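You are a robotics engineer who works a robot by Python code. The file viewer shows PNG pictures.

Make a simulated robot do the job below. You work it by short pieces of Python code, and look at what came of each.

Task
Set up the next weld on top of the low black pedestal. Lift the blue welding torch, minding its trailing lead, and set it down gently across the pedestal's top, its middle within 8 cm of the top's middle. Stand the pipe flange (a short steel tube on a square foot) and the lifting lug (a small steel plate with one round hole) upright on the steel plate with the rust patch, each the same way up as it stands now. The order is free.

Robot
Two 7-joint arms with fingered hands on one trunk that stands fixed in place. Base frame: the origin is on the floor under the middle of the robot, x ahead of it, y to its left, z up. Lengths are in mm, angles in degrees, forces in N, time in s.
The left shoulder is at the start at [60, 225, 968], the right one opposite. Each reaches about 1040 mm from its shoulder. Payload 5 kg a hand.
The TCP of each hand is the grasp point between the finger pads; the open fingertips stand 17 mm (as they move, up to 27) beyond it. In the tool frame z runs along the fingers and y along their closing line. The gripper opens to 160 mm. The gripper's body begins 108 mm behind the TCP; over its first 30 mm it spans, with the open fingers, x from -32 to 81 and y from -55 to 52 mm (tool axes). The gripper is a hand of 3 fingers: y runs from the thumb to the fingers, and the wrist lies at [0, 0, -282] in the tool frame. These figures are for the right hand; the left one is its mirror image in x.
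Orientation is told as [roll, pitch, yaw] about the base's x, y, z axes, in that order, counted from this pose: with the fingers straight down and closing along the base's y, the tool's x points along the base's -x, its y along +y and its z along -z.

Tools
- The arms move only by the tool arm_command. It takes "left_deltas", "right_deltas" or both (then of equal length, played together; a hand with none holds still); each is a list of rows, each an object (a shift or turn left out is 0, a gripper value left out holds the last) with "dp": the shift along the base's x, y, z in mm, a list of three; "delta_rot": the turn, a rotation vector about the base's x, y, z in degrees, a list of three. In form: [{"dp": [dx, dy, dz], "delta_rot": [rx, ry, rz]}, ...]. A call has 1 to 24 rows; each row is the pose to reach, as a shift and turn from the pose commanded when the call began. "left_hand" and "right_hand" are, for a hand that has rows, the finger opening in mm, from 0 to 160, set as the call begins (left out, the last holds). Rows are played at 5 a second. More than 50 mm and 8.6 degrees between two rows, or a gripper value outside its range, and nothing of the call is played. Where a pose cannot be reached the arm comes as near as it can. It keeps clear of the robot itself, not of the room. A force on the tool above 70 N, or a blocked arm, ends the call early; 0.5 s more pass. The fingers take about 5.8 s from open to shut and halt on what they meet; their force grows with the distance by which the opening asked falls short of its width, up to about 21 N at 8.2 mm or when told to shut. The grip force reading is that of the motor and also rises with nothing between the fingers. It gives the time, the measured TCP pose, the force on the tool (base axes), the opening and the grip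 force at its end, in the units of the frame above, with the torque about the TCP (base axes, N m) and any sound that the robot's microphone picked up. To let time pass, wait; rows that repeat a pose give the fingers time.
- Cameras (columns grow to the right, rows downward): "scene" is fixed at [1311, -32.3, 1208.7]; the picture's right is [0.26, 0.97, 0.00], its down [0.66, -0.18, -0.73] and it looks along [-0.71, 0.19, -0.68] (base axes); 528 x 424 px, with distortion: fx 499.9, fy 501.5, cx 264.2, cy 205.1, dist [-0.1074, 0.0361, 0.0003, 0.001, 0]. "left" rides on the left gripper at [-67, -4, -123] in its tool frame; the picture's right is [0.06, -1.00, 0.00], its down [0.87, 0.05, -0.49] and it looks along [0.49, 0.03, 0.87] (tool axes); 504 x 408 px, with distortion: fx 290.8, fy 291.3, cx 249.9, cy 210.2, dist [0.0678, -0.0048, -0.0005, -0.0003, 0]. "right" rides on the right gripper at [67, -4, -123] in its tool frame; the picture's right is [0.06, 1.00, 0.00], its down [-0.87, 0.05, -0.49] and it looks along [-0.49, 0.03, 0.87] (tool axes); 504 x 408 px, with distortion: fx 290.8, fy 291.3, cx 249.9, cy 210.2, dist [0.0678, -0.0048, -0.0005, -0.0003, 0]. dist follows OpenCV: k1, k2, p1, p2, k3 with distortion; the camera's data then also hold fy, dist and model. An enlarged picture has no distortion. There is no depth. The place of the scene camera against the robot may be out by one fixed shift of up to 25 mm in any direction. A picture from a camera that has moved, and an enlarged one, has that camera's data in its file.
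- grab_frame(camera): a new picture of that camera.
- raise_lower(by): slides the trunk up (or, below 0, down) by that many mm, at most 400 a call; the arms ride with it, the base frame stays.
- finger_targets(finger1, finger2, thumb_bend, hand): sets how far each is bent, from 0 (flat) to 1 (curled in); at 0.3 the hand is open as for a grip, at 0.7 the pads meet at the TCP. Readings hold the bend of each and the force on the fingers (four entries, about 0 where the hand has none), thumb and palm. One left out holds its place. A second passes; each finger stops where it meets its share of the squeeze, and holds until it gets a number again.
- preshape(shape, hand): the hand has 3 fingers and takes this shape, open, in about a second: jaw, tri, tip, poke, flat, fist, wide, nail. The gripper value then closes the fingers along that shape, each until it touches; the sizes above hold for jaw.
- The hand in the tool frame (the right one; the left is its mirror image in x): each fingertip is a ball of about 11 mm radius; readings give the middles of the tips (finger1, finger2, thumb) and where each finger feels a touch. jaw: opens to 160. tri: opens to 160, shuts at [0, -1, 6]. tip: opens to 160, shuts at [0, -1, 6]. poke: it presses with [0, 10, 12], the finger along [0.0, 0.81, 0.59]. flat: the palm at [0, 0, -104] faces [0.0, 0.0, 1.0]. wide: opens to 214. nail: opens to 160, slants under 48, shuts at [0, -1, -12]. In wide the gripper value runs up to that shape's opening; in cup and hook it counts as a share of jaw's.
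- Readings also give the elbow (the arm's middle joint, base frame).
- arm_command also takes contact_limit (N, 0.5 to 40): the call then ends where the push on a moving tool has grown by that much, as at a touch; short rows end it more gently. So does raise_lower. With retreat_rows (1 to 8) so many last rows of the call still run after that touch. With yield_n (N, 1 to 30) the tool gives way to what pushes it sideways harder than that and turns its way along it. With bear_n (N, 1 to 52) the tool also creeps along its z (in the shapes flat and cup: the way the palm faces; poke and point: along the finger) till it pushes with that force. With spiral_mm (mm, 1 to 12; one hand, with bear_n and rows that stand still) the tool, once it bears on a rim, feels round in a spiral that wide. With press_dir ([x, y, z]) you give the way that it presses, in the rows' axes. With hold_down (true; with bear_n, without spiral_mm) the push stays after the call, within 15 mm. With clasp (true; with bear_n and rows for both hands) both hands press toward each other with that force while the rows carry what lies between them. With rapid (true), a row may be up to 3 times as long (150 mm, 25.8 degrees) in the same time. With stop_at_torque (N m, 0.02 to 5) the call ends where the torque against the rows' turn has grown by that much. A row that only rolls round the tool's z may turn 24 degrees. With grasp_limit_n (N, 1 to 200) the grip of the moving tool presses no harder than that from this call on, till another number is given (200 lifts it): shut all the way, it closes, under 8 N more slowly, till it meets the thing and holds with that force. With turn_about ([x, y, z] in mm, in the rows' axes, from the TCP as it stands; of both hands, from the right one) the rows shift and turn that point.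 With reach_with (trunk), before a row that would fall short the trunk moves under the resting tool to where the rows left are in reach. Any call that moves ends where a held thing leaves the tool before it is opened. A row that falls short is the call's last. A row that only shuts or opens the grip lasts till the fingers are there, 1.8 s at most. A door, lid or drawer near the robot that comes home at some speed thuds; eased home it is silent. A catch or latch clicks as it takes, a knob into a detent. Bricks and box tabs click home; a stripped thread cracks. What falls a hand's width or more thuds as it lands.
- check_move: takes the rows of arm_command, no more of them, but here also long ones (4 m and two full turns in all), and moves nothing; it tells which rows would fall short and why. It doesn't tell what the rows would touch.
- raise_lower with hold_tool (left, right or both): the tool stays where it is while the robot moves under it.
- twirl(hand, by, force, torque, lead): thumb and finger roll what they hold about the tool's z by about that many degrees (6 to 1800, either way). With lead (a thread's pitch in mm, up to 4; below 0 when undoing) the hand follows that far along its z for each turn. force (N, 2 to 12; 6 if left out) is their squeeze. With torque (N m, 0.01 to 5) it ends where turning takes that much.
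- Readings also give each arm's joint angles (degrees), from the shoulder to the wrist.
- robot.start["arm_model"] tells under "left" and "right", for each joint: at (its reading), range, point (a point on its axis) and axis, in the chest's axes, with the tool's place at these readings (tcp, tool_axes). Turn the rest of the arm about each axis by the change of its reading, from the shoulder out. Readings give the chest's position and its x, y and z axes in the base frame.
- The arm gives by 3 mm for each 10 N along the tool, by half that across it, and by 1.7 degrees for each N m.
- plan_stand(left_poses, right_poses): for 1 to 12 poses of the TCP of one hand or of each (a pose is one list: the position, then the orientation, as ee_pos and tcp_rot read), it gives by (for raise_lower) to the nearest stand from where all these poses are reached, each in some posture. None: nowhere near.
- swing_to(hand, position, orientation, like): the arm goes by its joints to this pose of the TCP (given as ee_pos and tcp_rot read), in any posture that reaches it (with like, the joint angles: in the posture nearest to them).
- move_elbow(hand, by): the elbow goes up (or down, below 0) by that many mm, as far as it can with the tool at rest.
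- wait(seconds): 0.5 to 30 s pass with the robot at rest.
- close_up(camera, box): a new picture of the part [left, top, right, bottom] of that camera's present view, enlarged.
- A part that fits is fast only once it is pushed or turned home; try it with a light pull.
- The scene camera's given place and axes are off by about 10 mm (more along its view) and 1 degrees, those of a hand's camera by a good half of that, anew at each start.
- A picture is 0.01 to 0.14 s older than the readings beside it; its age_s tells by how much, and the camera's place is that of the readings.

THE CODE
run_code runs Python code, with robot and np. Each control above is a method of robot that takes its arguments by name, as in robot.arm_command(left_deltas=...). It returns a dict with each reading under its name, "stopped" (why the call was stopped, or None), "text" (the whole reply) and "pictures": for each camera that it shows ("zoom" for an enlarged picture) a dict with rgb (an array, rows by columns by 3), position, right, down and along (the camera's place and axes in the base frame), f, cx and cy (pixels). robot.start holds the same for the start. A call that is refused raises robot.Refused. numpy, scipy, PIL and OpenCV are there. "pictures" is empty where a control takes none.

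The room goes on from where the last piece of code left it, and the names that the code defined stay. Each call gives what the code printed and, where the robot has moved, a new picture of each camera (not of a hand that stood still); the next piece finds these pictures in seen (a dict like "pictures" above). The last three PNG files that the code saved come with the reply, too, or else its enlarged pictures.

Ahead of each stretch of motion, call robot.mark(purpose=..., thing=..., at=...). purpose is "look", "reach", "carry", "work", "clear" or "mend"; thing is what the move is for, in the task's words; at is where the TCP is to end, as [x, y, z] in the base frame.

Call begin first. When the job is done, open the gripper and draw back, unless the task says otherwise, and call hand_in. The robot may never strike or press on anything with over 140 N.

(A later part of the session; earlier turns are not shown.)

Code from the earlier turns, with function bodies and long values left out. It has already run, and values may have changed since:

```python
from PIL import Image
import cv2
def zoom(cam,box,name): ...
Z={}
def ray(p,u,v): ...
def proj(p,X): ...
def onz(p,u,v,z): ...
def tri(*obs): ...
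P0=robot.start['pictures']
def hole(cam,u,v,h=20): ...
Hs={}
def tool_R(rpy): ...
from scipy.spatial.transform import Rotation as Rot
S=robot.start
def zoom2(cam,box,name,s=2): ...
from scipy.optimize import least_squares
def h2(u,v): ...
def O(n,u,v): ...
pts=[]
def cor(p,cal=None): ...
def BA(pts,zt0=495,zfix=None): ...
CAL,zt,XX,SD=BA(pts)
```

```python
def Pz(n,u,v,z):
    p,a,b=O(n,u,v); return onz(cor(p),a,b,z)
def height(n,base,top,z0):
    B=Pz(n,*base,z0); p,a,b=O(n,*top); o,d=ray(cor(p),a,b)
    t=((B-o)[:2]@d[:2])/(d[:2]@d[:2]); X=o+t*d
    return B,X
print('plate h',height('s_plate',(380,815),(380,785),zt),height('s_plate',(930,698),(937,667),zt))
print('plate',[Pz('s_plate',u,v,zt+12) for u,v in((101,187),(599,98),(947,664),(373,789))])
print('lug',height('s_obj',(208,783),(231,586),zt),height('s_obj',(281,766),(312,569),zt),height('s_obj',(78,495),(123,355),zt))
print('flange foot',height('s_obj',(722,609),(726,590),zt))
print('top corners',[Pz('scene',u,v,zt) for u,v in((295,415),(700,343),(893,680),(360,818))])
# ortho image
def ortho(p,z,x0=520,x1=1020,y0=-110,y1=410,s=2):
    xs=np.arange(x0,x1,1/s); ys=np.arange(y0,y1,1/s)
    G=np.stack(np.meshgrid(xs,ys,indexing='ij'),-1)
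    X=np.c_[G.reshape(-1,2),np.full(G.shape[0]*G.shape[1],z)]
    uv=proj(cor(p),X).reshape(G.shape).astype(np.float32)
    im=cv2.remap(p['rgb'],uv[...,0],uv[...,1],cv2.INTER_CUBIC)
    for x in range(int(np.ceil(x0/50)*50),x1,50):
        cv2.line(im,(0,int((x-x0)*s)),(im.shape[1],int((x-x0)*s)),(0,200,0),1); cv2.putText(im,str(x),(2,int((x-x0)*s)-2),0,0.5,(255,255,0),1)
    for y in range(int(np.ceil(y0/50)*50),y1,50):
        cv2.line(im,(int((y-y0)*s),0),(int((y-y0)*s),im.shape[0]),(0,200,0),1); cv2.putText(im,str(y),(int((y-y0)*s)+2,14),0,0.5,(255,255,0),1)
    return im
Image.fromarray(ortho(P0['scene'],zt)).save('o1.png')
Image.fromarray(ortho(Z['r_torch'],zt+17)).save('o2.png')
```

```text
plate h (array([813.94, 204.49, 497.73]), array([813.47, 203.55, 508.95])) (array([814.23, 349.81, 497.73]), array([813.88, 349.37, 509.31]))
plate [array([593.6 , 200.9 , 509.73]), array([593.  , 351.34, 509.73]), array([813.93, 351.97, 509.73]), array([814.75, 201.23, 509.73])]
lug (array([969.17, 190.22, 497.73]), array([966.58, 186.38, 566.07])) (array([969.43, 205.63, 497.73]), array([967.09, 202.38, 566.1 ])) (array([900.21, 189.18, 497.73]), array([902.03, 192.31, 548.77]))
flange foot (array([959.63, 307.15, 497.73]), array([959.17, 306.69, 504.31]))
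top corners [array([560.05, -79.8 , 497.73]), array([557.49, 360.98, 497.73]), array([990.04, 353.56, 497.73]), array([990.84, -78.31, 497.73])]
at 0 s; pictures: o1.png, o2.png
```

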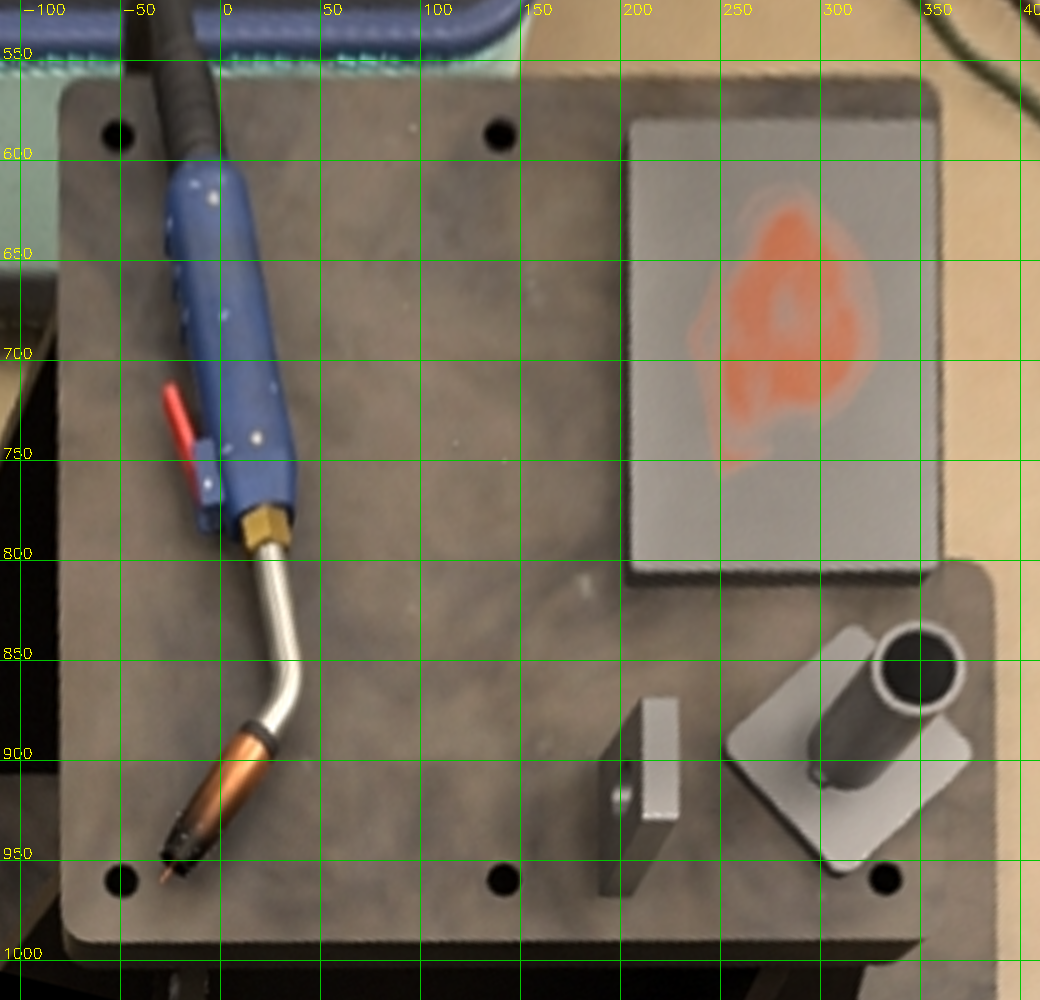

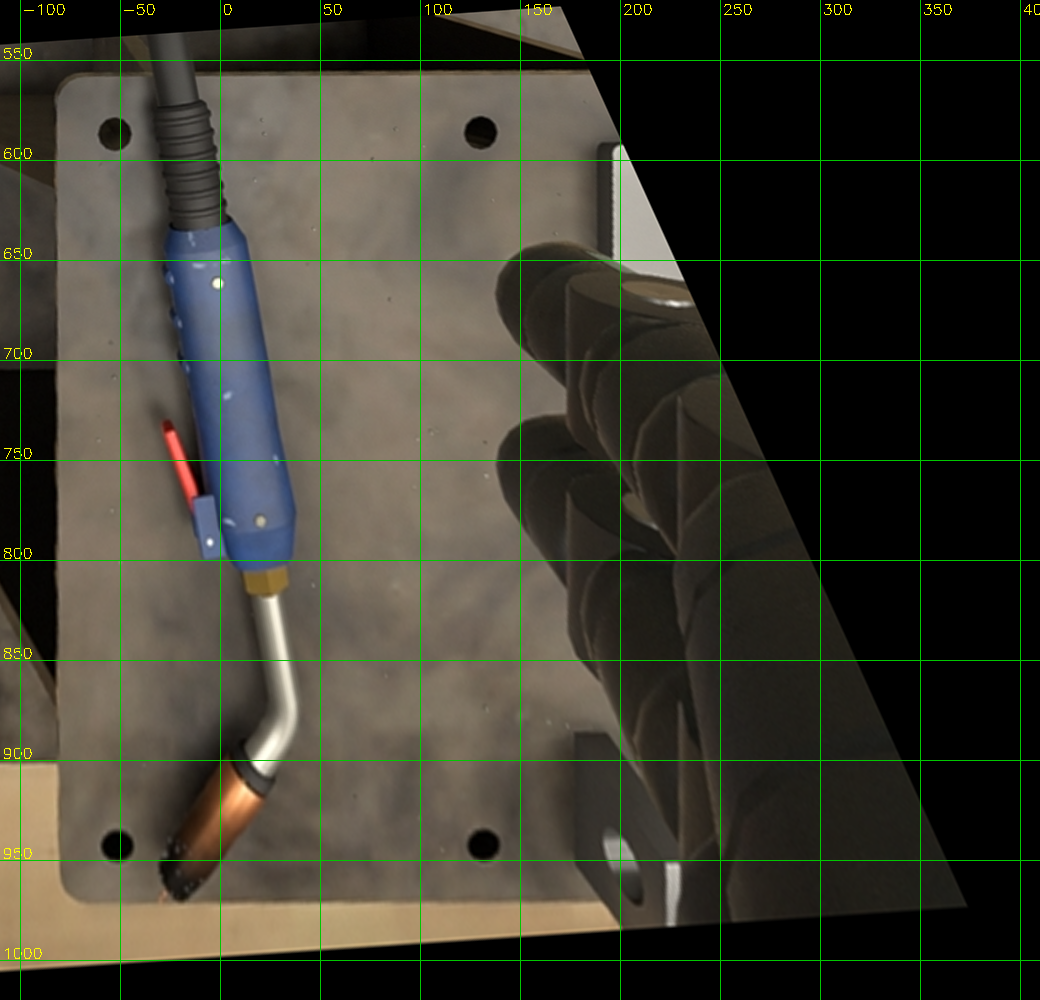

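```python
def ony(n,u,v,y):
    p,a,b=O(n,u,v); o,d=ray(cor(p),a,b); return o+d*(y-o[1])/d[1]
print('lug top',ony('s_obj',231,586,190.1),ony('s_obj',123,355,189.3),ony('s_obj',312,569,205.6),'hole',ony('s_obj',161,544,189.7),ony('s_obj',147,478,189.7),ony('s_obj',177,609,189.7))
zf=zt+7
E=[[(349,372),(481,144)],[(525,134),(856,284)],[(872,327),(755,577)],[(708,586),(357,414)]]
L=[[Pz('s_obj',*q,zf)[:2] for q in e] for e in E]
def isect(a,b):
    t=np.linalg.solve(np.c_[a[1]-a[0],b[0]-b[1]],b[0]-a[0]); return a[0]+t[0]*(a[1]-a[0])
Cn=np.array([isect(L[i],L[(i+1)%4]) for i in range(4)]); print(Cn,Cn.mean(0),[np.linalg.norm(Cn[i]-Cn[i-1]) for i in range(4)],[np.degrees(np.arctan2(*(l[1]-l[0])[::-1])) for l in L])
for h in (60,65,70,75): print(h,Pz('s_obj',672,173,zt+h),np.linalg.norm(Pz('s_obj',566,160,zt+h)-Pz('s_obj',778,188,zt+h)))
for pit in (-30,-35,-40,-45):
    r=robot.plan_stand(left_poses=[[935,197.5,545,0,pit,0],[902,310,550,0,pit,15],[650,276,560,0,pit,0],[755,276,560,0,pit,-25]],right_poses=[[695,2,525,0,0,10],[695,115,525,0,0,10]])
    print(pit,r['text'])
print(tool_R([0,-35,0]))
```

```text
lug top [961.05 190.1  556.07] [907.21 189.3  556.89] [962.61 205.6  557.99] hole [934.78 189.7  531.  ] [924.67 189.7  539.26] [945.48 189.7  524.08]
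[[835.52 313.4 ]
 [902.17 374.65]
 [963.02 308.35]
 [896.42 247.14]] [899.28 310.88] [np.float64(90.0004721361058), np.float64(90.52030885292447), np.float64(89.98840760979056), np.float64(90.46103912870352)] [np.float64(132.58393945304553), np.float64(42.57736235502335), np.float64(-47.4537973190886), np.float64(-137.4149882200087)]
60 [894.27 315.24 557.73] 42.925492053845694
65 [897.56 312.4  562.73] 42.59116979084502
70 [900.85 309.56 567.73] 42.25684752784434
75 [904.14 306.72 572.73] 41.92252526484382
-30 by: None
-35 by: None
-40 by: None
-45 by: None
[[-0.82  0.    0.57]
 [ 0.    1.    0.  ]
 [-0.57  0.   -0.82]]
at 0 s; pictures: scene
```

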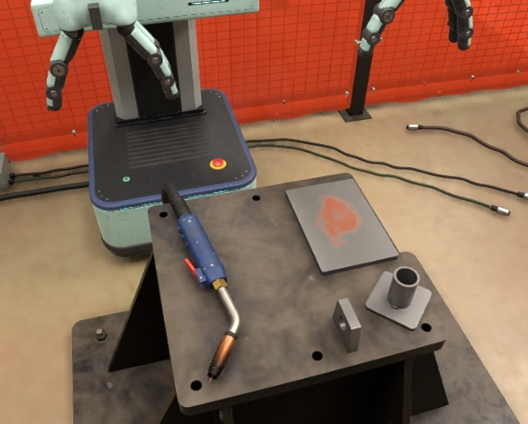

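```python
zoom2('left',[300,90,504,250],'l_lead')
zoom2('scene',[0,110,260,300],'s_lead')
```

```text
at 0 s; pictures: l_lead.png, s_lead.png
```

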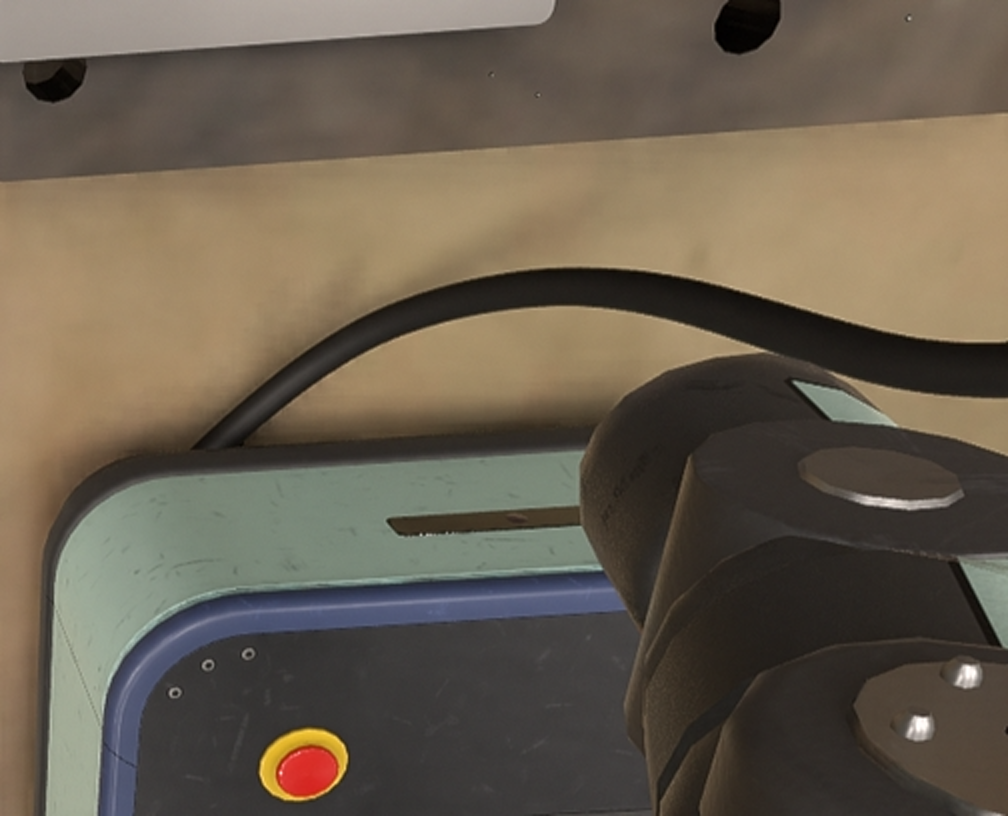

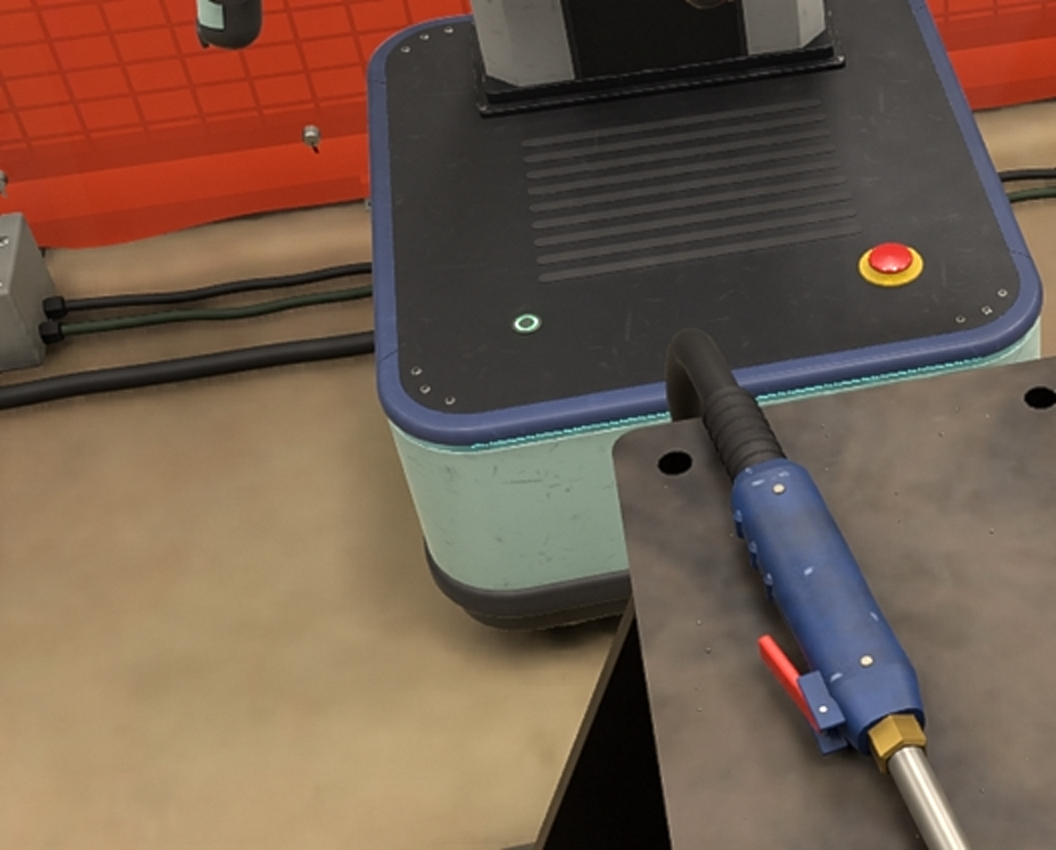

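```python
def ps(**k):
    return robot.plan_stand(**k)['text']
for p in ([695,2,525,0,0,10],[695,115,525,0,0,10],[695,90,525,0,0,10],[695,115,525,0,-10,10],[695,115,525,0,-15,10],[695,115,525,10,0,10]):
    print('R',p,ps(right_poses=[p]))
for p in ([695,2,525,0,0,10],[695,115,525,0,0,10]):
    print('L',p,ps(left_poses=[p]))
for pit in (-30,-35,-40,-45,-50):
    print(pit,[ps(left_poses=[p]) for p in [[935,197.5,545,0,pit,0],[899,311,550,0,pit,15],[650,276,560,0,pit,0],[755,276,560,0,pit,-25]]])
```

```text
R [695, 2, 525, 0, 0, 10] by: -100.0
R [695, 115, 525, 0, 0, 10] by: None
R [695, 90, 525, 0, 0, 10] by: -100.0
R [695, 115, 525, 0, -10, 10] by: -100.0
R [695, 115, 525, 0, -15, 10] by: -100.0
R [695, 115, 525, 10, 0, 10] by: -100.0
L [695, 2, 525, 0, 0, 10] by: -100.0
L [695, 115, 525, 0, 0, 10] by: -100.0
-30 ['by: None', 'by: -100.0', 'by: 0.0', 'by: 0.0']
-35 ['by: -100.0', 'by: -100.0', 'by: 0.0', 'by: 0.0']
-40 ['by: -200.0', 'by: -200.0', 'by: 0.0', 'by: 0.0']
-45 ['by: -200.0', 'by: -200.0', 'by: 0.0', 'by: 0.0']
-50 ['by: -200.0', 'by: -200.0', 'by: 0.0', 'by: 0.0']
at 0 s; pictures: scene
```

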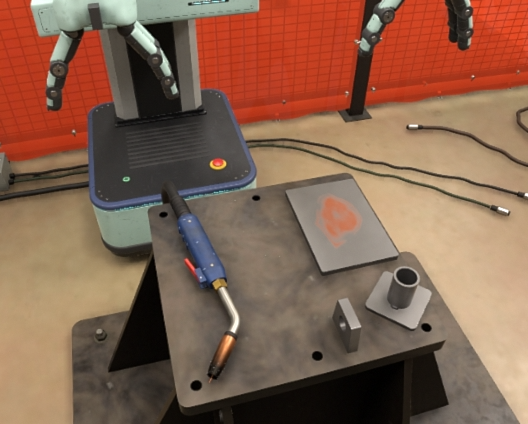

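```python
from scipy.spatial.transform import Slerp
def RR(rpy): return Rot.from_euler('xyz',rpy,degrees=True)
CMD={h:(np.array(S[h+'_ee_pos'],float),RR(S[h+'_tcp_rot'])) for h in('left','right')}
def rel(h,p,R):
    p0,R0=CMD[h]
    return {'dp':[float(x) for x in np.array(p)-p0],'delta_rot':[float(x) for x in (R*R0.inv()).as_rotvec(degrees=True)]}
def chk(h,poses,dz=0):
    rows=[rel(h,np.array(p[:3])+[0,0,dz],RR(p[3:])) for p in poses]
    return robot.check_move(**{h+'_deltas':rows})['text']
LP=[[865,197.5,610,0,-40,0],[915,197.5,548,0,-40,0],[915,197.5,590,0,-40,0],[628,276,590,0,-40,0],[628,276,560,0,-40,0],[600,276,630,0,-40,0],[840,305,620,0,-40,5],[893,311,550,0,-40,5],[893,311,590,0,-40,5],[748,280,590,0,-40,-37.6],[748,280,560,0,-40,-37.6],[690,330,660,0,-40,-37.6]]
RP=[[695,2,590,0,-8,10],[695,2,525,0,-8,10],[695,2,600,0,-8,10],[695,115,600,0,-8,10],[695,115,525,0,-8,10]]
RP0=[[695,2,590,0,0,10],[695,2,525,0,0,10],[695,2,600,0,0,10],[695,115,600,0,0,10],[695,115,525,0,0,10]]
for dz in (120,150,180):
    print(dz,chk('left',LP,dz)); print(dz,chk('right',RP,dz)); print(dz,chk('right',RP0,dz))
```

```text
120 every row is in reach
left fingertips at the last pose, as now bent (base frame): [[758.0, 392.0, 785.0], [740.0, 406.0, 766.0], [637.0, 255.0, 776.0]]
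120 every row is in reach
right fingertips at the last pose, as now bent (base frame): [[665.0, 201.0, 636.0], [694.0, 207.0, 640.0], [711.0, 25.0, 640.0]]
120 every row is in reach
right fingertips at the last pose, as now bent (base frame): [[664.0, 201.0, 638.0], [693.0, 206.0, 638.0], [710.0, 25.0, 640.0]]
150 every row is in reach
left fingertips at the last pose, as now bent (base frame): [[758.0, 392.0, 815.0], [740.0, 406.0, 796.0], [637.0, 255.0, 806.0]]
150 every row is in reach
right fingertips at the last pose, as now bent (base frame): [[665.0, 201.0, 666.0], [694.0, 207.0, 670.0], [711.0, 25.0, 670.0]]
150 every row is in reach
right fingertips at the last pose, as now bent (base frame): [[664.0, 201.0, 668.0], [693.0, 206.0, 668.0], [710.0, 25.0, 670.0]]
180 every row is in reach
left fingertips at the last pose, as now bent (base frame): [[758.0, 392.0, 845.0], [740.0, 406.0, 826.0], [637.0, 255.0, 836.0]]
180 every row is in reach
right fingertips at the last pose, as now bent (base frame): [[665.0, 201.0, 696.0], [694.0, 207.0, 700.0], [711.0, 25.0, 700.0]]
180 every row is in reach
right fingertips at the last pose, as now bent (base frame): [[664.0, 201.0, 698.0], [693.0, 206.0, 698.0], [710.0, 25.0, 700.0]]
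at 0 s; pictures: scene
```

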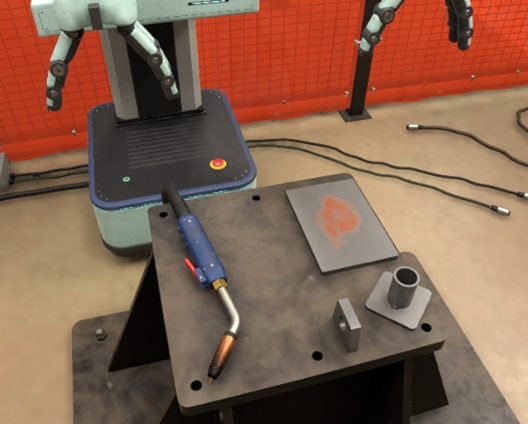

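```python
from scipy.interpolate import CubicSpline, PchipInterpolator
LAST={}
def show(r,h):
    LAST['r']=r
    print('t',r['time_s'],'stopped',r['stopped'])
    for k,v in r.items():
        if (k.startswith(h) or k in('chest position',) or not k.startswith(('left','right','chest','trunk'))) and k not in('pictures','text','time_s','stopped'): print('  ',k,v)
def path(h,way,rpy=None,n=None,ease=True,rot_span=(0,1),bez=True):
    p0,R0=CMD[h]; R1=R0 if rpy is None else (rpy if isinstance(rpy,Rot) else RR(rpy))
    W=np.vstack([p0]+[np.array(w,float) for w in way])
    t=np.linspace(0,1,400)
    from math import comb
    m=len(W)-1
    C=sum(comb(m,i)*(t**i*(1-t)**(m-i))[:,None]*W[i] for i in range(m+1))
    s=np.r_[0,np.cumsum(np.linalg.norm(np.diff(C,axis=0),axis=1))]
    ang=np.degrees((R1*R0.inv()).magnitude())
    if n is None: n=int(min(24,max(3,np.ceil(s[-1]/22),np.ceil(ang/4))))
    u=np.arange(1,n+1)/n
    if ease: u=u*u*(3-2*u)
    sl=Slerp([0,1],Rot.concatenate([R0,R1]))
    out=[]
    for a in u:
        p=np.array([np.interp(a*s[-1],s,C[:,i]) for i in range(3)]) if s[-1]>1e-6 else p0
        b=np.clip((a-rot_span[0])/(rot_span[1]-rot_span[0]),0,1)
        out.append((p,sl(b)))
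    return out
def play(h,poses,grip=None,**kw):
    a={h+'_deltas':[rel(h,p,R) for p,R in poses]}
    if grip is not None: a[h+'_hand']=grip
    r=robot.arm_command(**a,**kw)
    if r['stopped']: CMD[h]=(np.array(r[h+'_ee_pos'],float),RR(r[h+'_tcp_rot']))
    else: CMD[h]=poses[-1]
    show(r,h); return r
robot.mark(purpose='reach',thing='lifting lug',at=[914.6,197.5,550.2])
r=robot.raise_lower(by=-150); show(r,'left'); print(r['right_ee_pos'])
for h in CMD: CMD[h]=(CMD[h][0]+[0,0,-150],CMD[h][1])
if not r['stopped']:
    r=play('left',path('left',[[800,215,680],[869.6,197.5,603.8]],[0,-40,0],n=18),grip=52)
```

```text
t 2.5 stopped None
   left_ee_pos [606.8, 419.3, 668.4]
   left_tcp_rot [0.0, 0.0, 0.0]
   left_contact_force [0.4, 0.6, -0.3]
   left_wrist_torque [-0.04, 0.0, -0.02]
   left_opening 160.0
   left_gripper_force 0.0
   left_shape jaw
   left_bend [0.3, 0.3, 0.3]
   left_finger forces [0.1, 0.0, 0.0, 0.0, 0.1, 0.0]
   left_fingertips [[-15.2, 90.8, 5.7], [15.2, 90.7, 6.0], [-0.1, -92.6, 5.3]]
   left_joint angles [10.2, 30.2, -5.6, 89.0, -38.1, 67.0, 66.9]
   left_elbow [290.1, 380.7, 1111.7]
   chest position [0.3, -0.9, 818.6]
[594.3, -96.6, 636.4]
t 6.4 stopped None
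   left_ee_pos [870.0, 197.0, 603.9]
   left_tcp_rot [0.1, -39.9, -0.1]
   left_contact_force [0.0, -0.3, -0.1]
   left_wrist_torque [-0.02, 0.01, 0.0]
   left_opening 51.9
   left_gripper_force 0.1
   left_shape jaw
   left_bend [0.57, 0.57, 0.57]
   left_finger forces [0.0, 0.0, 0.1, 0.0, 0.0, 0.0]
   left_fingertips [[-14.6, 35.8, 6.1], [15.4, 35.8, 5.7], [0.4, -37.4, 5.1]]
   left_joint angles [-14.2, 55.2, -19.7, 79.7, -34.6, 10.3, 118.4]
   left_elbow [405.1, 223.8, 1030.4]
   left joints allow a turn about the tool's z of [320.0, -150.0]
   chest position [0.2, -1.0, 818.5]
at 6 s; pictures: scene, right, left
```

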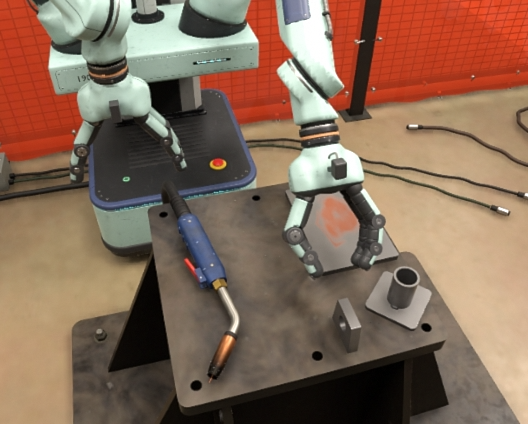

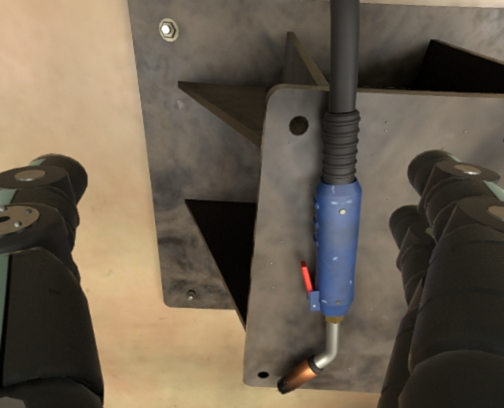

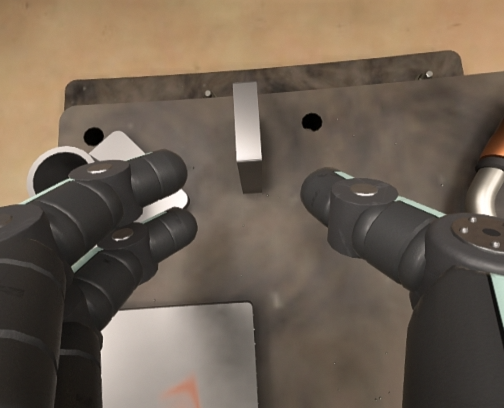

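```python
P1=dict(seen)
for c in P1: P1[c]['cam']=c
zoom2('left',[195,70,345,205],'l_lug')
zoom2('left',[15,100,200,240],'l_fl')
zoom2('right',[240,75,400,400],'r_t2')
print(proj(cor(Z['l_lug']),[[961.5,190.1,557],[907.2,189.3,557],[962,205.6,557],[900.2,189.2,zt],[960.67,141.99,zt]])*2+.5)
print(proj(cor(Z['r_t2']),XX[[0,2,11,12,13]])*2+.5)
```

```text
[[408.05  84.31]
 [442.17 548.81]
 [269.24  89.25]
 [445.86 742.25]
 [751.54 313.2 ]]
[[484.06 129.06]
 [392.95 757.03]
 [595.64 349.26]
 [583.53 577.92]
 [522.89 586.23]]
at 6 s; pictures: l_lug.png, l_fl.png, r_t2.png
```

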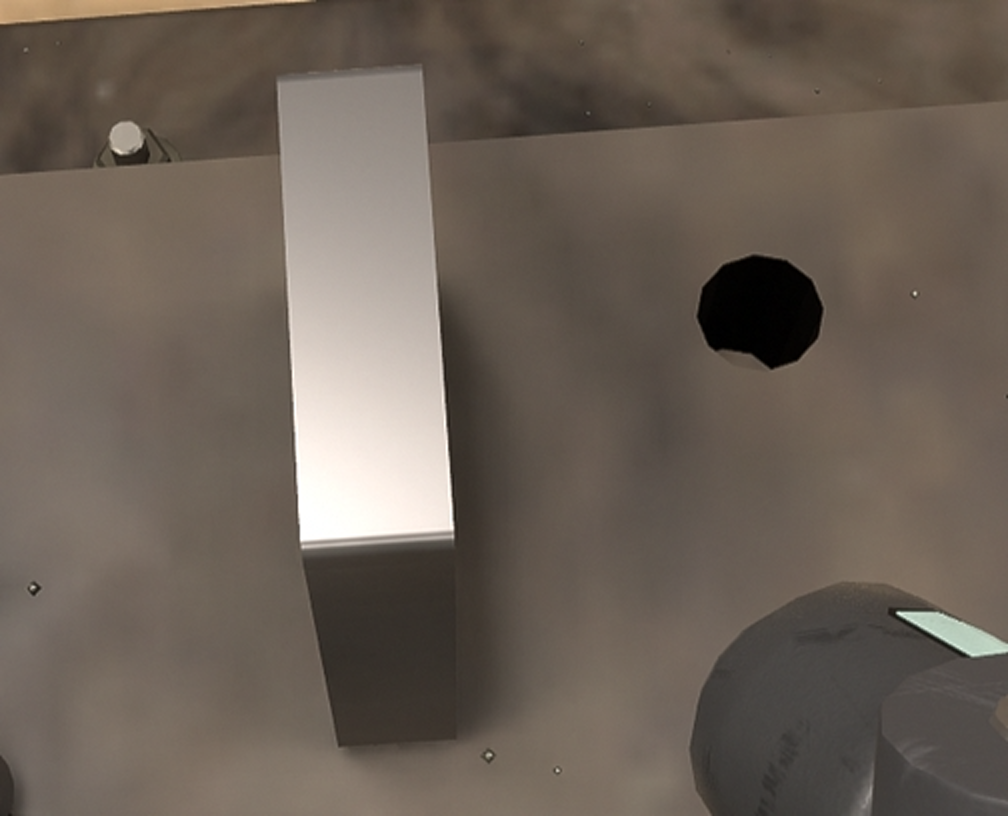

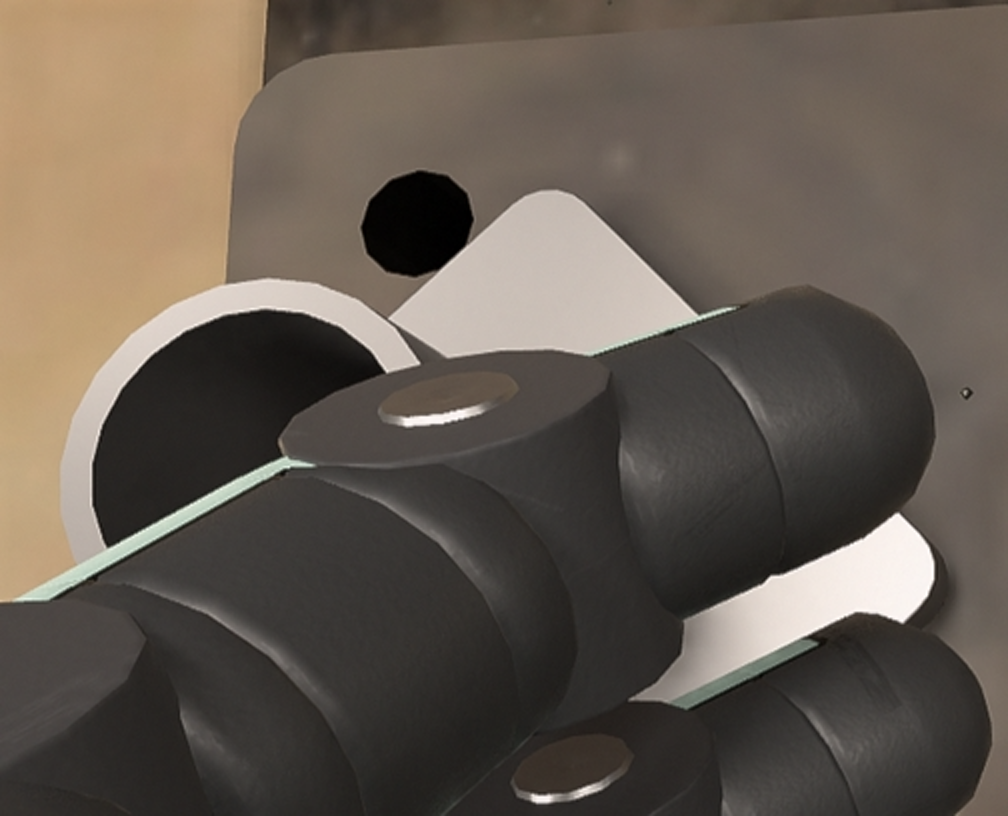

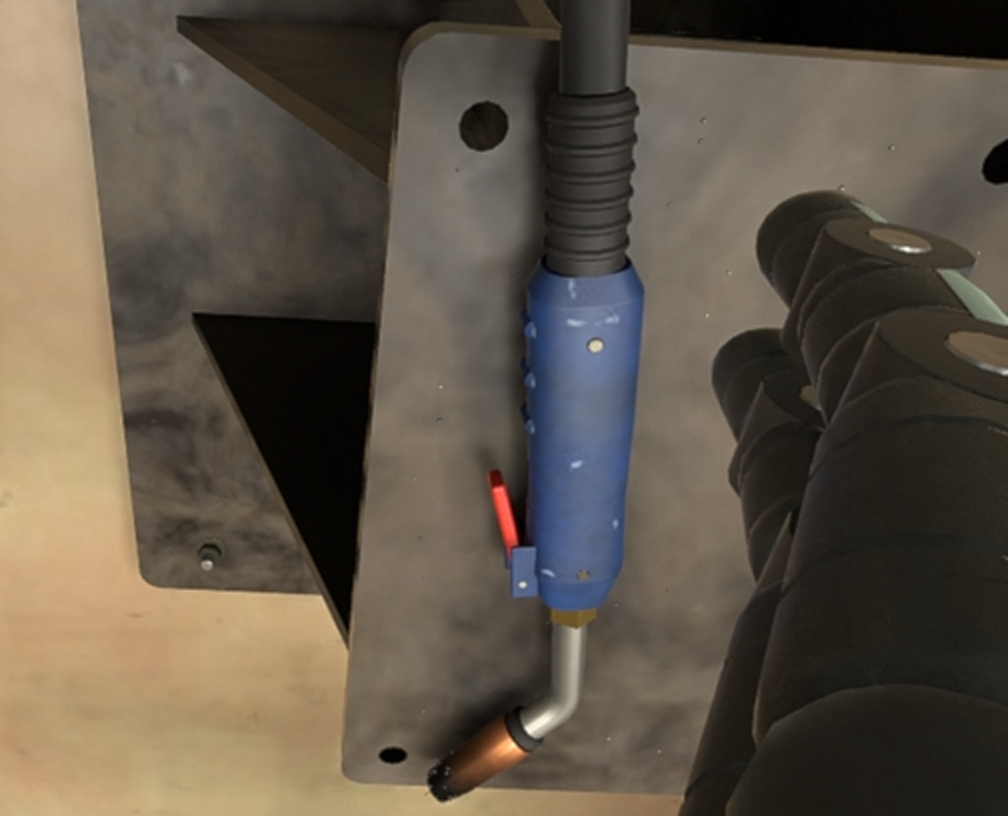

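```python
pts[0][1].append(O('r_t2',484,125.5)); pts[2][1].append(O('r_t2',393,755)); pts[3][1].append(O('l_lug',760,312))
pts[11][1].append(O('r_t2',595.5,345.5)); pts[12][1].append(O('r_t2',583.5,575)); pts[13][1].append(O('r_t2',522.5,584.5))
pts.append(('top',[Hs['F'][0],O('l_fl',417,223)],None))
n0=len(pts)
pts.append(('free',[O('l_lug',488,755),O('s_obj',109,376)],None))
pts.append(('free',[O('l_lug',34,588),O('s_obj',383,538),O('l_fl',966,393)],None))
pts.append(('free',[O('l_lug',454,535),O('s_obj',123,355)],None))
pts.append(('free',[O('l_lug',301,544),O('s_obj',201,340)],None))
pts.append(('free',[O('l_lug',422,66),O('s_obj',231,586)],None))
pts.append(('free',[O('l_lug',277,75),O('s_obj',312,569)],None))
CAL,zt,XX,SD=BA(pts)
print(np.c_[XX,SD][[0,1,2,3,11,12,13]]); print(np.c_[XX,SD][n0-1:])
yl=XX[n0+2,1]
print('hole',ony('s_obj',161,544,yl))
r=LAST['r']
T=np.array(r['left_ee_pos'])+np.array(r['left_fingertips'])@tool_R(r['left_tcp_rot']).T
def overlay(name,T):
    p=cor(Z[name]); uv=proj(p,T)
    im=cv2.resize(p['rgb'],None,fx=2,fy=2,interpolation=cv2.INTER_CUBIC)
    for t,q in zip(T,uv):
        rr=11*p['f']/((t-p['position'])@p['along'])
        cv2.circle(im,(int(q[0]*2+1),int(q[1]*2+1)),int(rr*2),(0,255,0),1)
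    Image.fromarray(im).save(name+'.png')
zoom2('left',[130,130,380,280],'a'); overlay('a',T)
zoom2('scene',[275,200,440,360],'b'); overlay('b',T)
```

```text
cost 322.86988551422047 69 zt 496.2254415831861 1.967213516798121
[[-7.03 14.06 -4.29 -0.8   0.09 -0.23]
 [-2.25  2.25 -7.52  0.12  0.38 -0.65]
 [-3.96  0.14  9.27 -0.17  0.93  0.75]]
[[2.28 1.88 1.8  0.12 0.13 0.08]
 [1.19 2.34 0.91 0.09 0.1  0.11]
 [1.38 1.67 1.29 0.18 0.12 0.12]]
[[586.64 -52.99 496.66   1.81   0.97   1.99]
 [585.66 139.14 496.03   1.94   0.99   2.  ]
 [961.43 -49.24 496.22   1.3    1.15   1.97]
 [960.29 143.06 495.69   1.33   1.34   1.94]
 [653.3   -6.73 531.81   1.72   0.96   1.89]
 [767.74  14.52 531.54   1.51   1.01   1.82]
 [783.27  -8.04 523.95   1.48   1.02   1.85]]
[[959.95 332.62 496.84   1.49   1.81   2.  ]
 [891.98 190.08 528.82   1.37   1.35   1.86]
 [926.38 247.72 497.44   1.43   1.54   1.99]
 [908.15 191.23 556.97   1.37   1.38   1.77]
 [908.43 207.23 556.87   1.38   1.42   1.77]
 [962.14 191.14 556.68   1.35   1.45   1.77]
 [962.46 207.11 556.57   1.36   1.48   1.77]]
hole [933.22 191.23 527.49]
at 6 s; pictures: a.png, b.png
```

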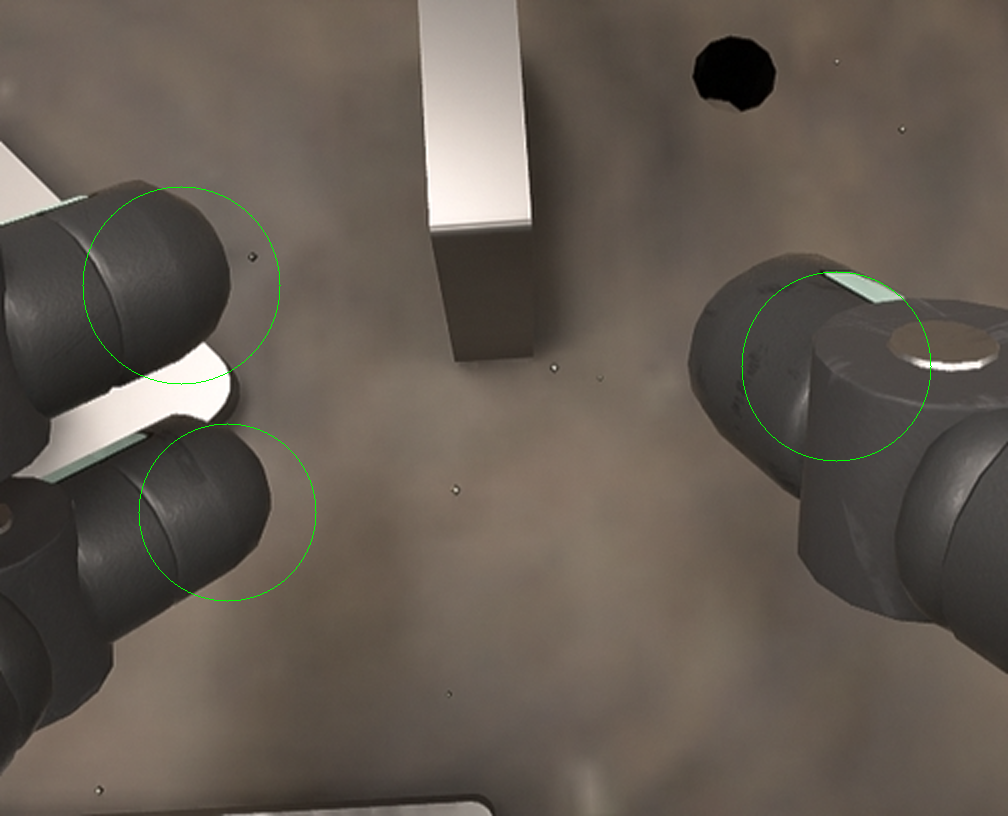

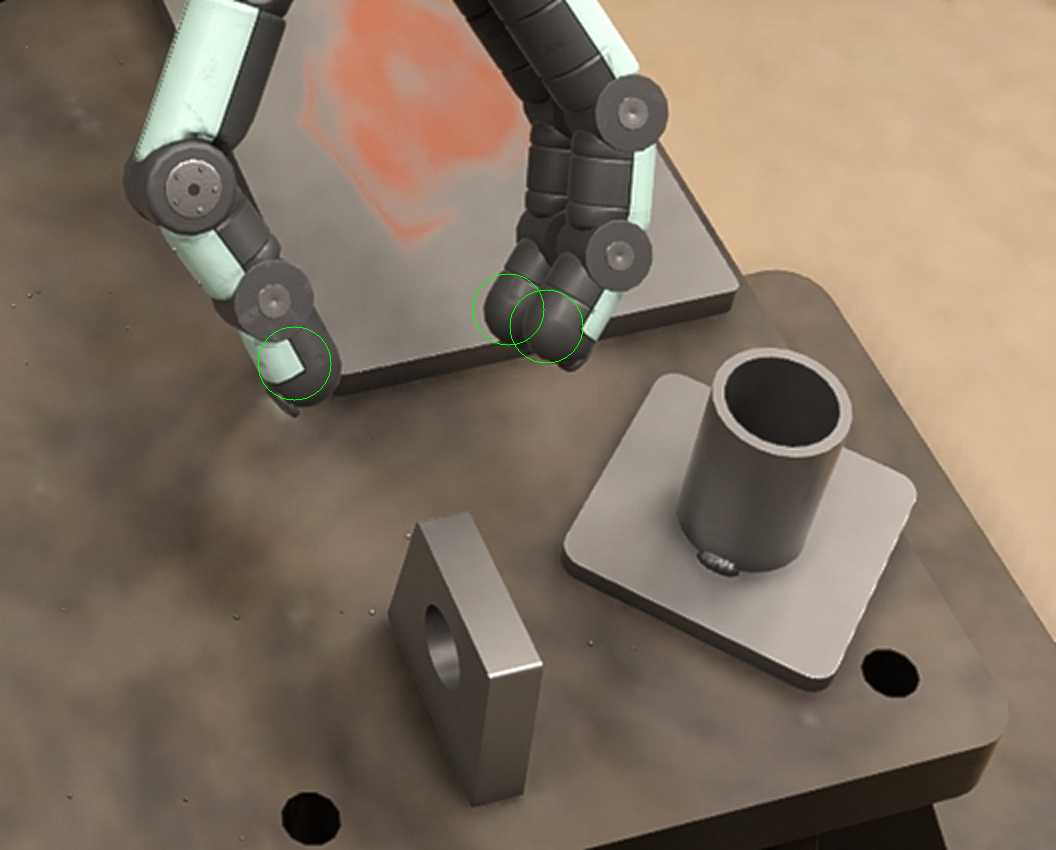

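```python
pts[n0]=('free',[O('l_lug',488,755),O('s_obj',55,491)],None)
pts.append(('free',[O('a',456,490),O('s_obj',109,376)],None))
print(T)
for o,X in ((O('a',130,281),T[0]),(O('a',182,503),T[1]),(O('a',790,355),T[2]),(O('b',558,328),T[0]),(O('b',519,310),T[1]),(O('b',302,367),T[2])):
    pts.append(('known',[o],X))
CAL,zt,XX,SD=BA(pts)
print(np.c_[XX,SD][[0,1,2,3,11,12,13]]); print(np.c_[XX,SD][n0-1:])
yl=XX[n0+2,1]
print('hole',ony('s_obj',161,544,yl),'base',Pz('s_obj',78,495,zt),Pz('s_obj',208,783,zt),Pz('l_lug',456,738,zt),Pz('l_lug',338,746,zt))
```

```text
[[885.14 232.78 608.63]
 [861.86 232.82 589.7 ]
 [872.94 159.6  599.68]]
cost 18.32956347830234 82 zt 496.9732945684944 1.2787780273393425
[[-18.07  13.57  -1.48  -0.84   0.75  -0.24]
 [ -0.92   2.31  -6.92   0.17   0.21  -0.26]
 [  2.56   1.24   6.11  -0.15   0.28   0.24]]
[[1.8  1.79 1.46 0.12 0.12 0.07]
 [1.08 1.73 0.84 0.09 0.08 0.09]
 [0.74 0.86 0.9  0.18 0.11 0.09]]
[[586.8  -51.79 496.65   1.22   0.82   1.32]
 [587.14 139.64 496.9    1.21   0.7    1.32]
 [959.83 -51.01 497.     0.78   0.7    1.27]
 [959.75 140.3  497.03   0.71   0.63   1.23]
 [653.56  -6.42 532.09   1.15   0.75   1.3 ]
 [767.48  13.79 532.11   0.95   0.68   1.23]
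 [782.82  -8.75 524.48   0.94   0.69   1.25]]
[[959.19 331.66 496.49   0.78   0.95   1.3 ]
 [897.46 183.13 497.57   0.69   0.64   1.27]
 [925.5  245.32 496.99   0.72   0.74   1.29]
 [907.33 187.38 557.74   0.65   0.64   1.09]
 [907.59 203.57 557.27   0.66   0.66   1.1 ]
 [961.61 187.67 557.8    0.69   0.67   1.09]
 [961.95 203.78 557.52   0.69   0.69   1.1 ]
 [873.25 204.66 497.57   0.72   0.68   1.34]
 [884.64 234.47 609.03   0.88   0.74   1.39]
 [861.54 234.18 590.04   0.74   0.71   1.44]
 [873.62 159.24 599.92   0.76   0.77   1.45]
 [885.79 233.51 608.51   1.01   0.79   1.21]
 [862.52 233.91 589.72   1.02   0.78   1.21]
 [873.4  159.23 599.21   1.03   0.71   1.24]]
hole [935.08 187.38 532.36] base [899.25 187.71 496.97] [968.33 188.57 496.97] [900.23 187.33 496.97] [900.09 203.6  496.97]
at 6 s; pictures: none, as the robot has not moved
```

```python
G=[916.3,196.0,547.1]
robot.mark(purpose='reach',thing='lifting lug',at=G)
r=play('left',path('left',[G],n=7),grip=36)
zoom2('scene',[300,255,420,365],'b')
```

```text
t 8.2 stopped None
   left_ee_pos [916.1, 196.0, 546.6]
   left_tcp_rot [0.1, -39.9, -0.1]
   left_contact_force [0.2, -0.7, -0.5]
   left_wrist_torque [-0.01, 0.0, 0.0]
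   left_opening 34.8
   left_gripper_force 0.0
   left_shape jaw
   left_bend [0.61, 0.61, 0.61]
   left_finger forces [0.0, 0.0, 0.0, 0.0, 0.0, 0.0]
   left_fingertips [[-14.8, 29.0, 7.1], [14.8, 29.7, 7.0], [0.4, -29.2, 4.6]]
   left_joint angles [-7.6, 65.5, -13.8, 65.2, -37.8, 14.4, 116.4]
   left_elbow [441.1, 228.8, 956.3]
   left joints allow a turn about the tool's z of [310.0, -140.0]
   chest position [-0.5, -0.4, 817.7]
at 8 s; pictures: scene, left, b.png
```

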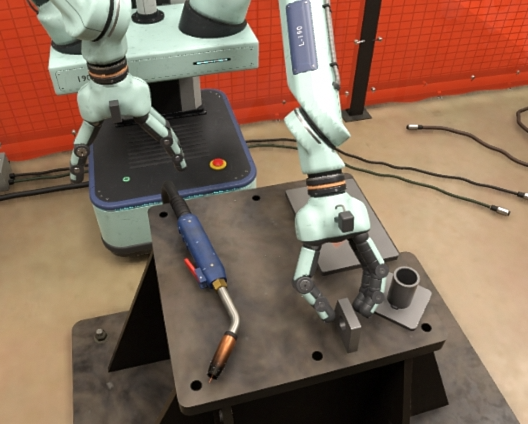

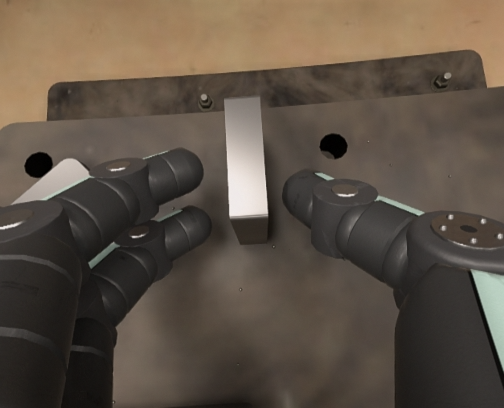

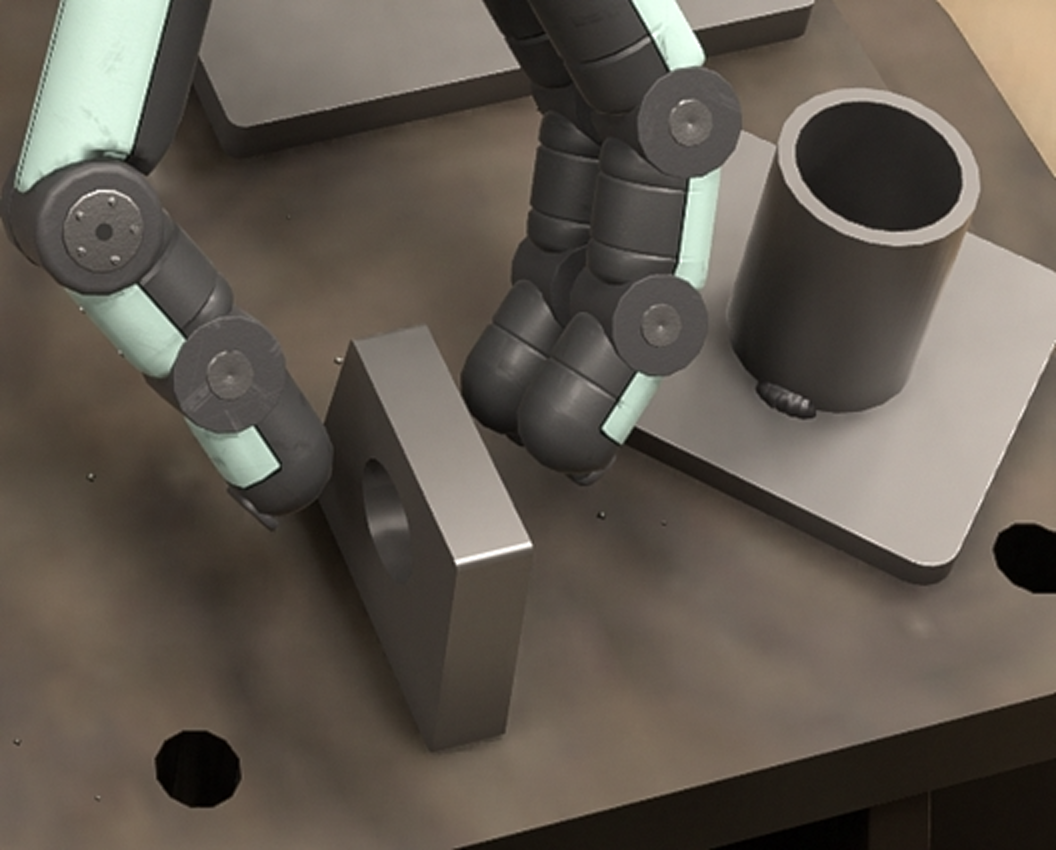

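```python
r=play('left',[CMD['left']],grip=0)
zoom2('scene',[300,255,420,365],'b')
```

```text
t 10.0 stopped None
   left_ee_pos [915.7, 196.4, 545.9]
   left_tcp_rot [0.2, -39.9, -0.1]
   left_contact_force [-0.5, -0.3, -0.5]
   left_mean force [0.09, -0.12, 0.04]
   left_wrist_torque [0.04, 0.0, 0.0]
   left_opening 12.1
   left_gripper_force 21.2
   left_shape jaw
   left_bend [0.68, 0.68, 0.66]
   left_finger forces [9.7, 9.8, 0.0, 0.0, 19.5, 0.0]
   left_fingertips [[-15.8, 14.5, 5.6], [14.9, 14.9, 6.1], [-0.3, -18.1, 5.0]]
   left_touch [[-14.6, 6.6, 5.6], [15.1, 7.2, 5.7], [0.5, -8.6, 3.4]]
   left_joint angles [-7.7, 65.6, -13.9, 65.2, -37.8, 14.3, 116.5]
   left_elbow [439.5, 228.2, 956.3]
   left joints allow a turn about the tool's z of [310.0, -140.0]
   chest position [-0.4, -0.4, 817.7]
at 10 s; pictures: scene, left, b.png
```

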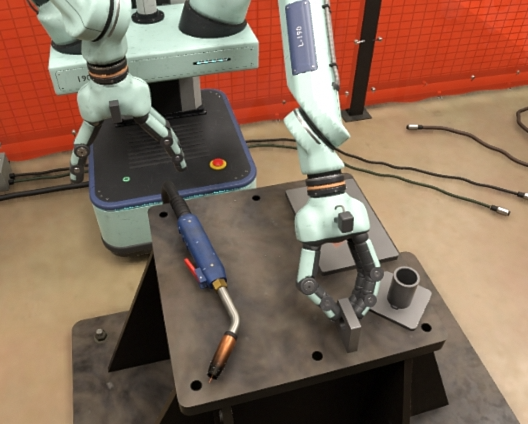

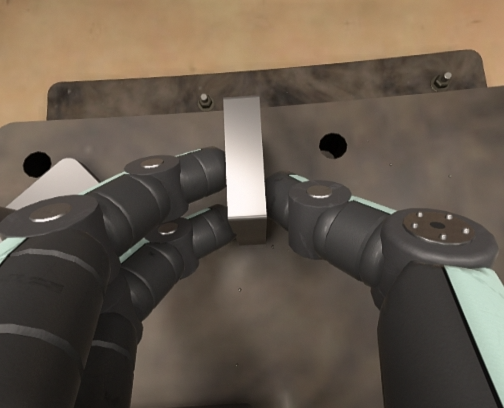

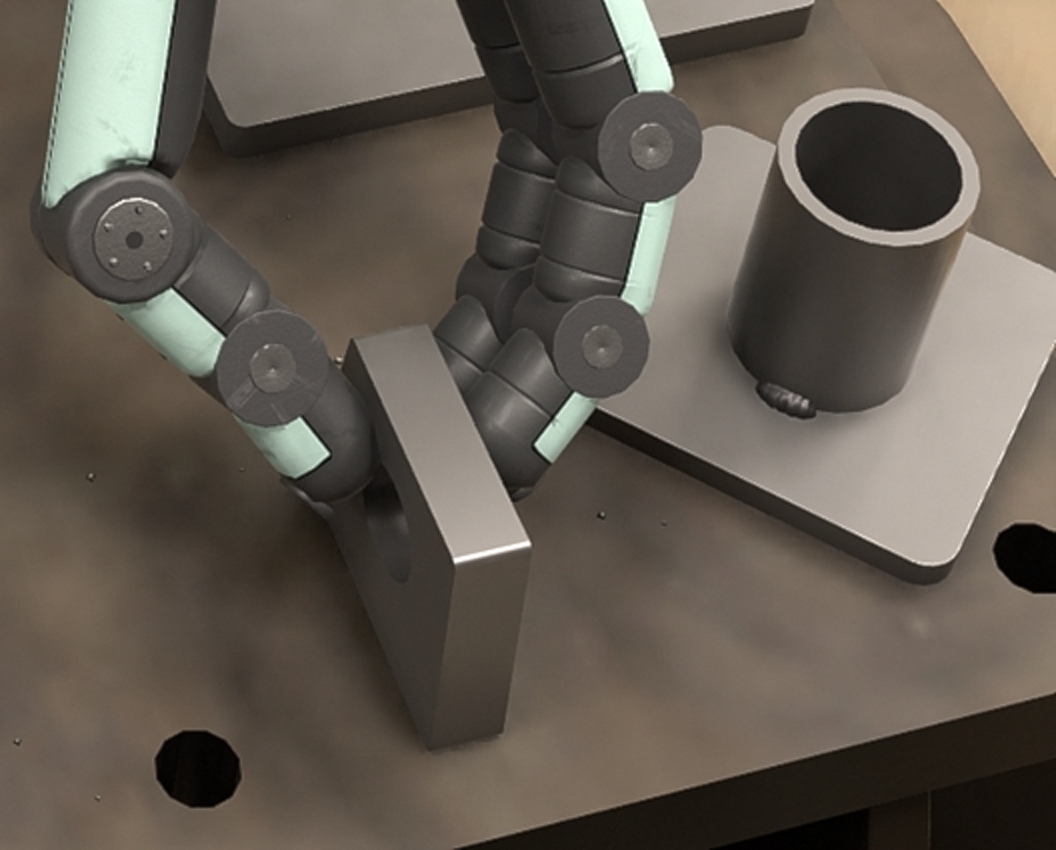

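```python
print('plate',[Pz('s_plate',u,v,zt+12) for u,v in((101,187),(599,98),(947,664),(373,789))])
robot.mark(purpose='carry',thing='lifting lug',at=[629,275.5,559])
pp=path('left',[[916.3,196,615],[905,190,600],[660,270,610],[629,275.5,610],[629,275.5,571]],n=22)
print(np.array([p for p,R in pp]))
r=play('left',pp)
zoom2('scene',[275,130,410,280],'b')
```

```text
plate [array([592.07, 200.26, 508.97]), array([591.79, 350.98, 508.97]), array([813.17, 351.02, 508.97]), array([813.66, 200.  , 508.97])]
[[916.29 196.   549.18]
 [916.19 195.98 555.17]
 [915.46 195.97 564.64]
 [911.98 196.4  576.71]
 [901.74 198.45 587.72]
 [885.9  202.27 594.5 ]
 [867.29 207.13 598.51]
 [846.96 212.67 601.06]
 [825.46 218.71 602.73]
 [803.21 225.08 603.81]
 [780.58 231.64 604.44]
 [757.96 238.26 604.68]
 [735.73 244.79 604.54]
 [714.25 251.12 603.99]
 [693.92 257.11 602.92]
 [675.13 262.62 601.17]
 [658.33 267.48 598.45]
 [644.16 271.51 594.16]
 [634.01 274.27 587.34]
 [629.78 275.33 579.01]
 [629.04 275.49 573.08]
 [629.   275.5  571.  ]]
t 14.8 stopped None
   left_ee_pos [629.1, 275.3, 568.8]
   left_tcp_rot [0.1, -39.8, -0.2]
   left_contact_force [0.8, -0.2, -4.6]
   left_wrist_torque [-0.01, 0.06, 0.03]
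   left_opening 12.2
   left_gripper_force 21.1
   left_shape jaw
   left_bend [0.68, 0.68, 0.66]
   left_finger forces [8.9, 9.6, 0.1, 0.0, 18.4, 0.0]
   left_fingertips [[-15.8, 14.5, 5.6], [14.9, 14.9, 6.1], [-0.3, -18.1, 5.0]]
   left_touch [[-14.8, 7.1, 5.1], [15.2, 6.7, 6.0], [0.2, -9.5, 3.5]]
   left_joint angles [-31.0, 44.9, -48.2, 129.7, -18.6, -34.3, 125.7]
   left_elbow [335.4, 193.2, 1112.5]
   left joints allow a turn about the tool's z of [360.0, -160.0]
   chest position [-0.1, 0.4, 818.8]
at 15 s; pictures: scene, left, b.png
```

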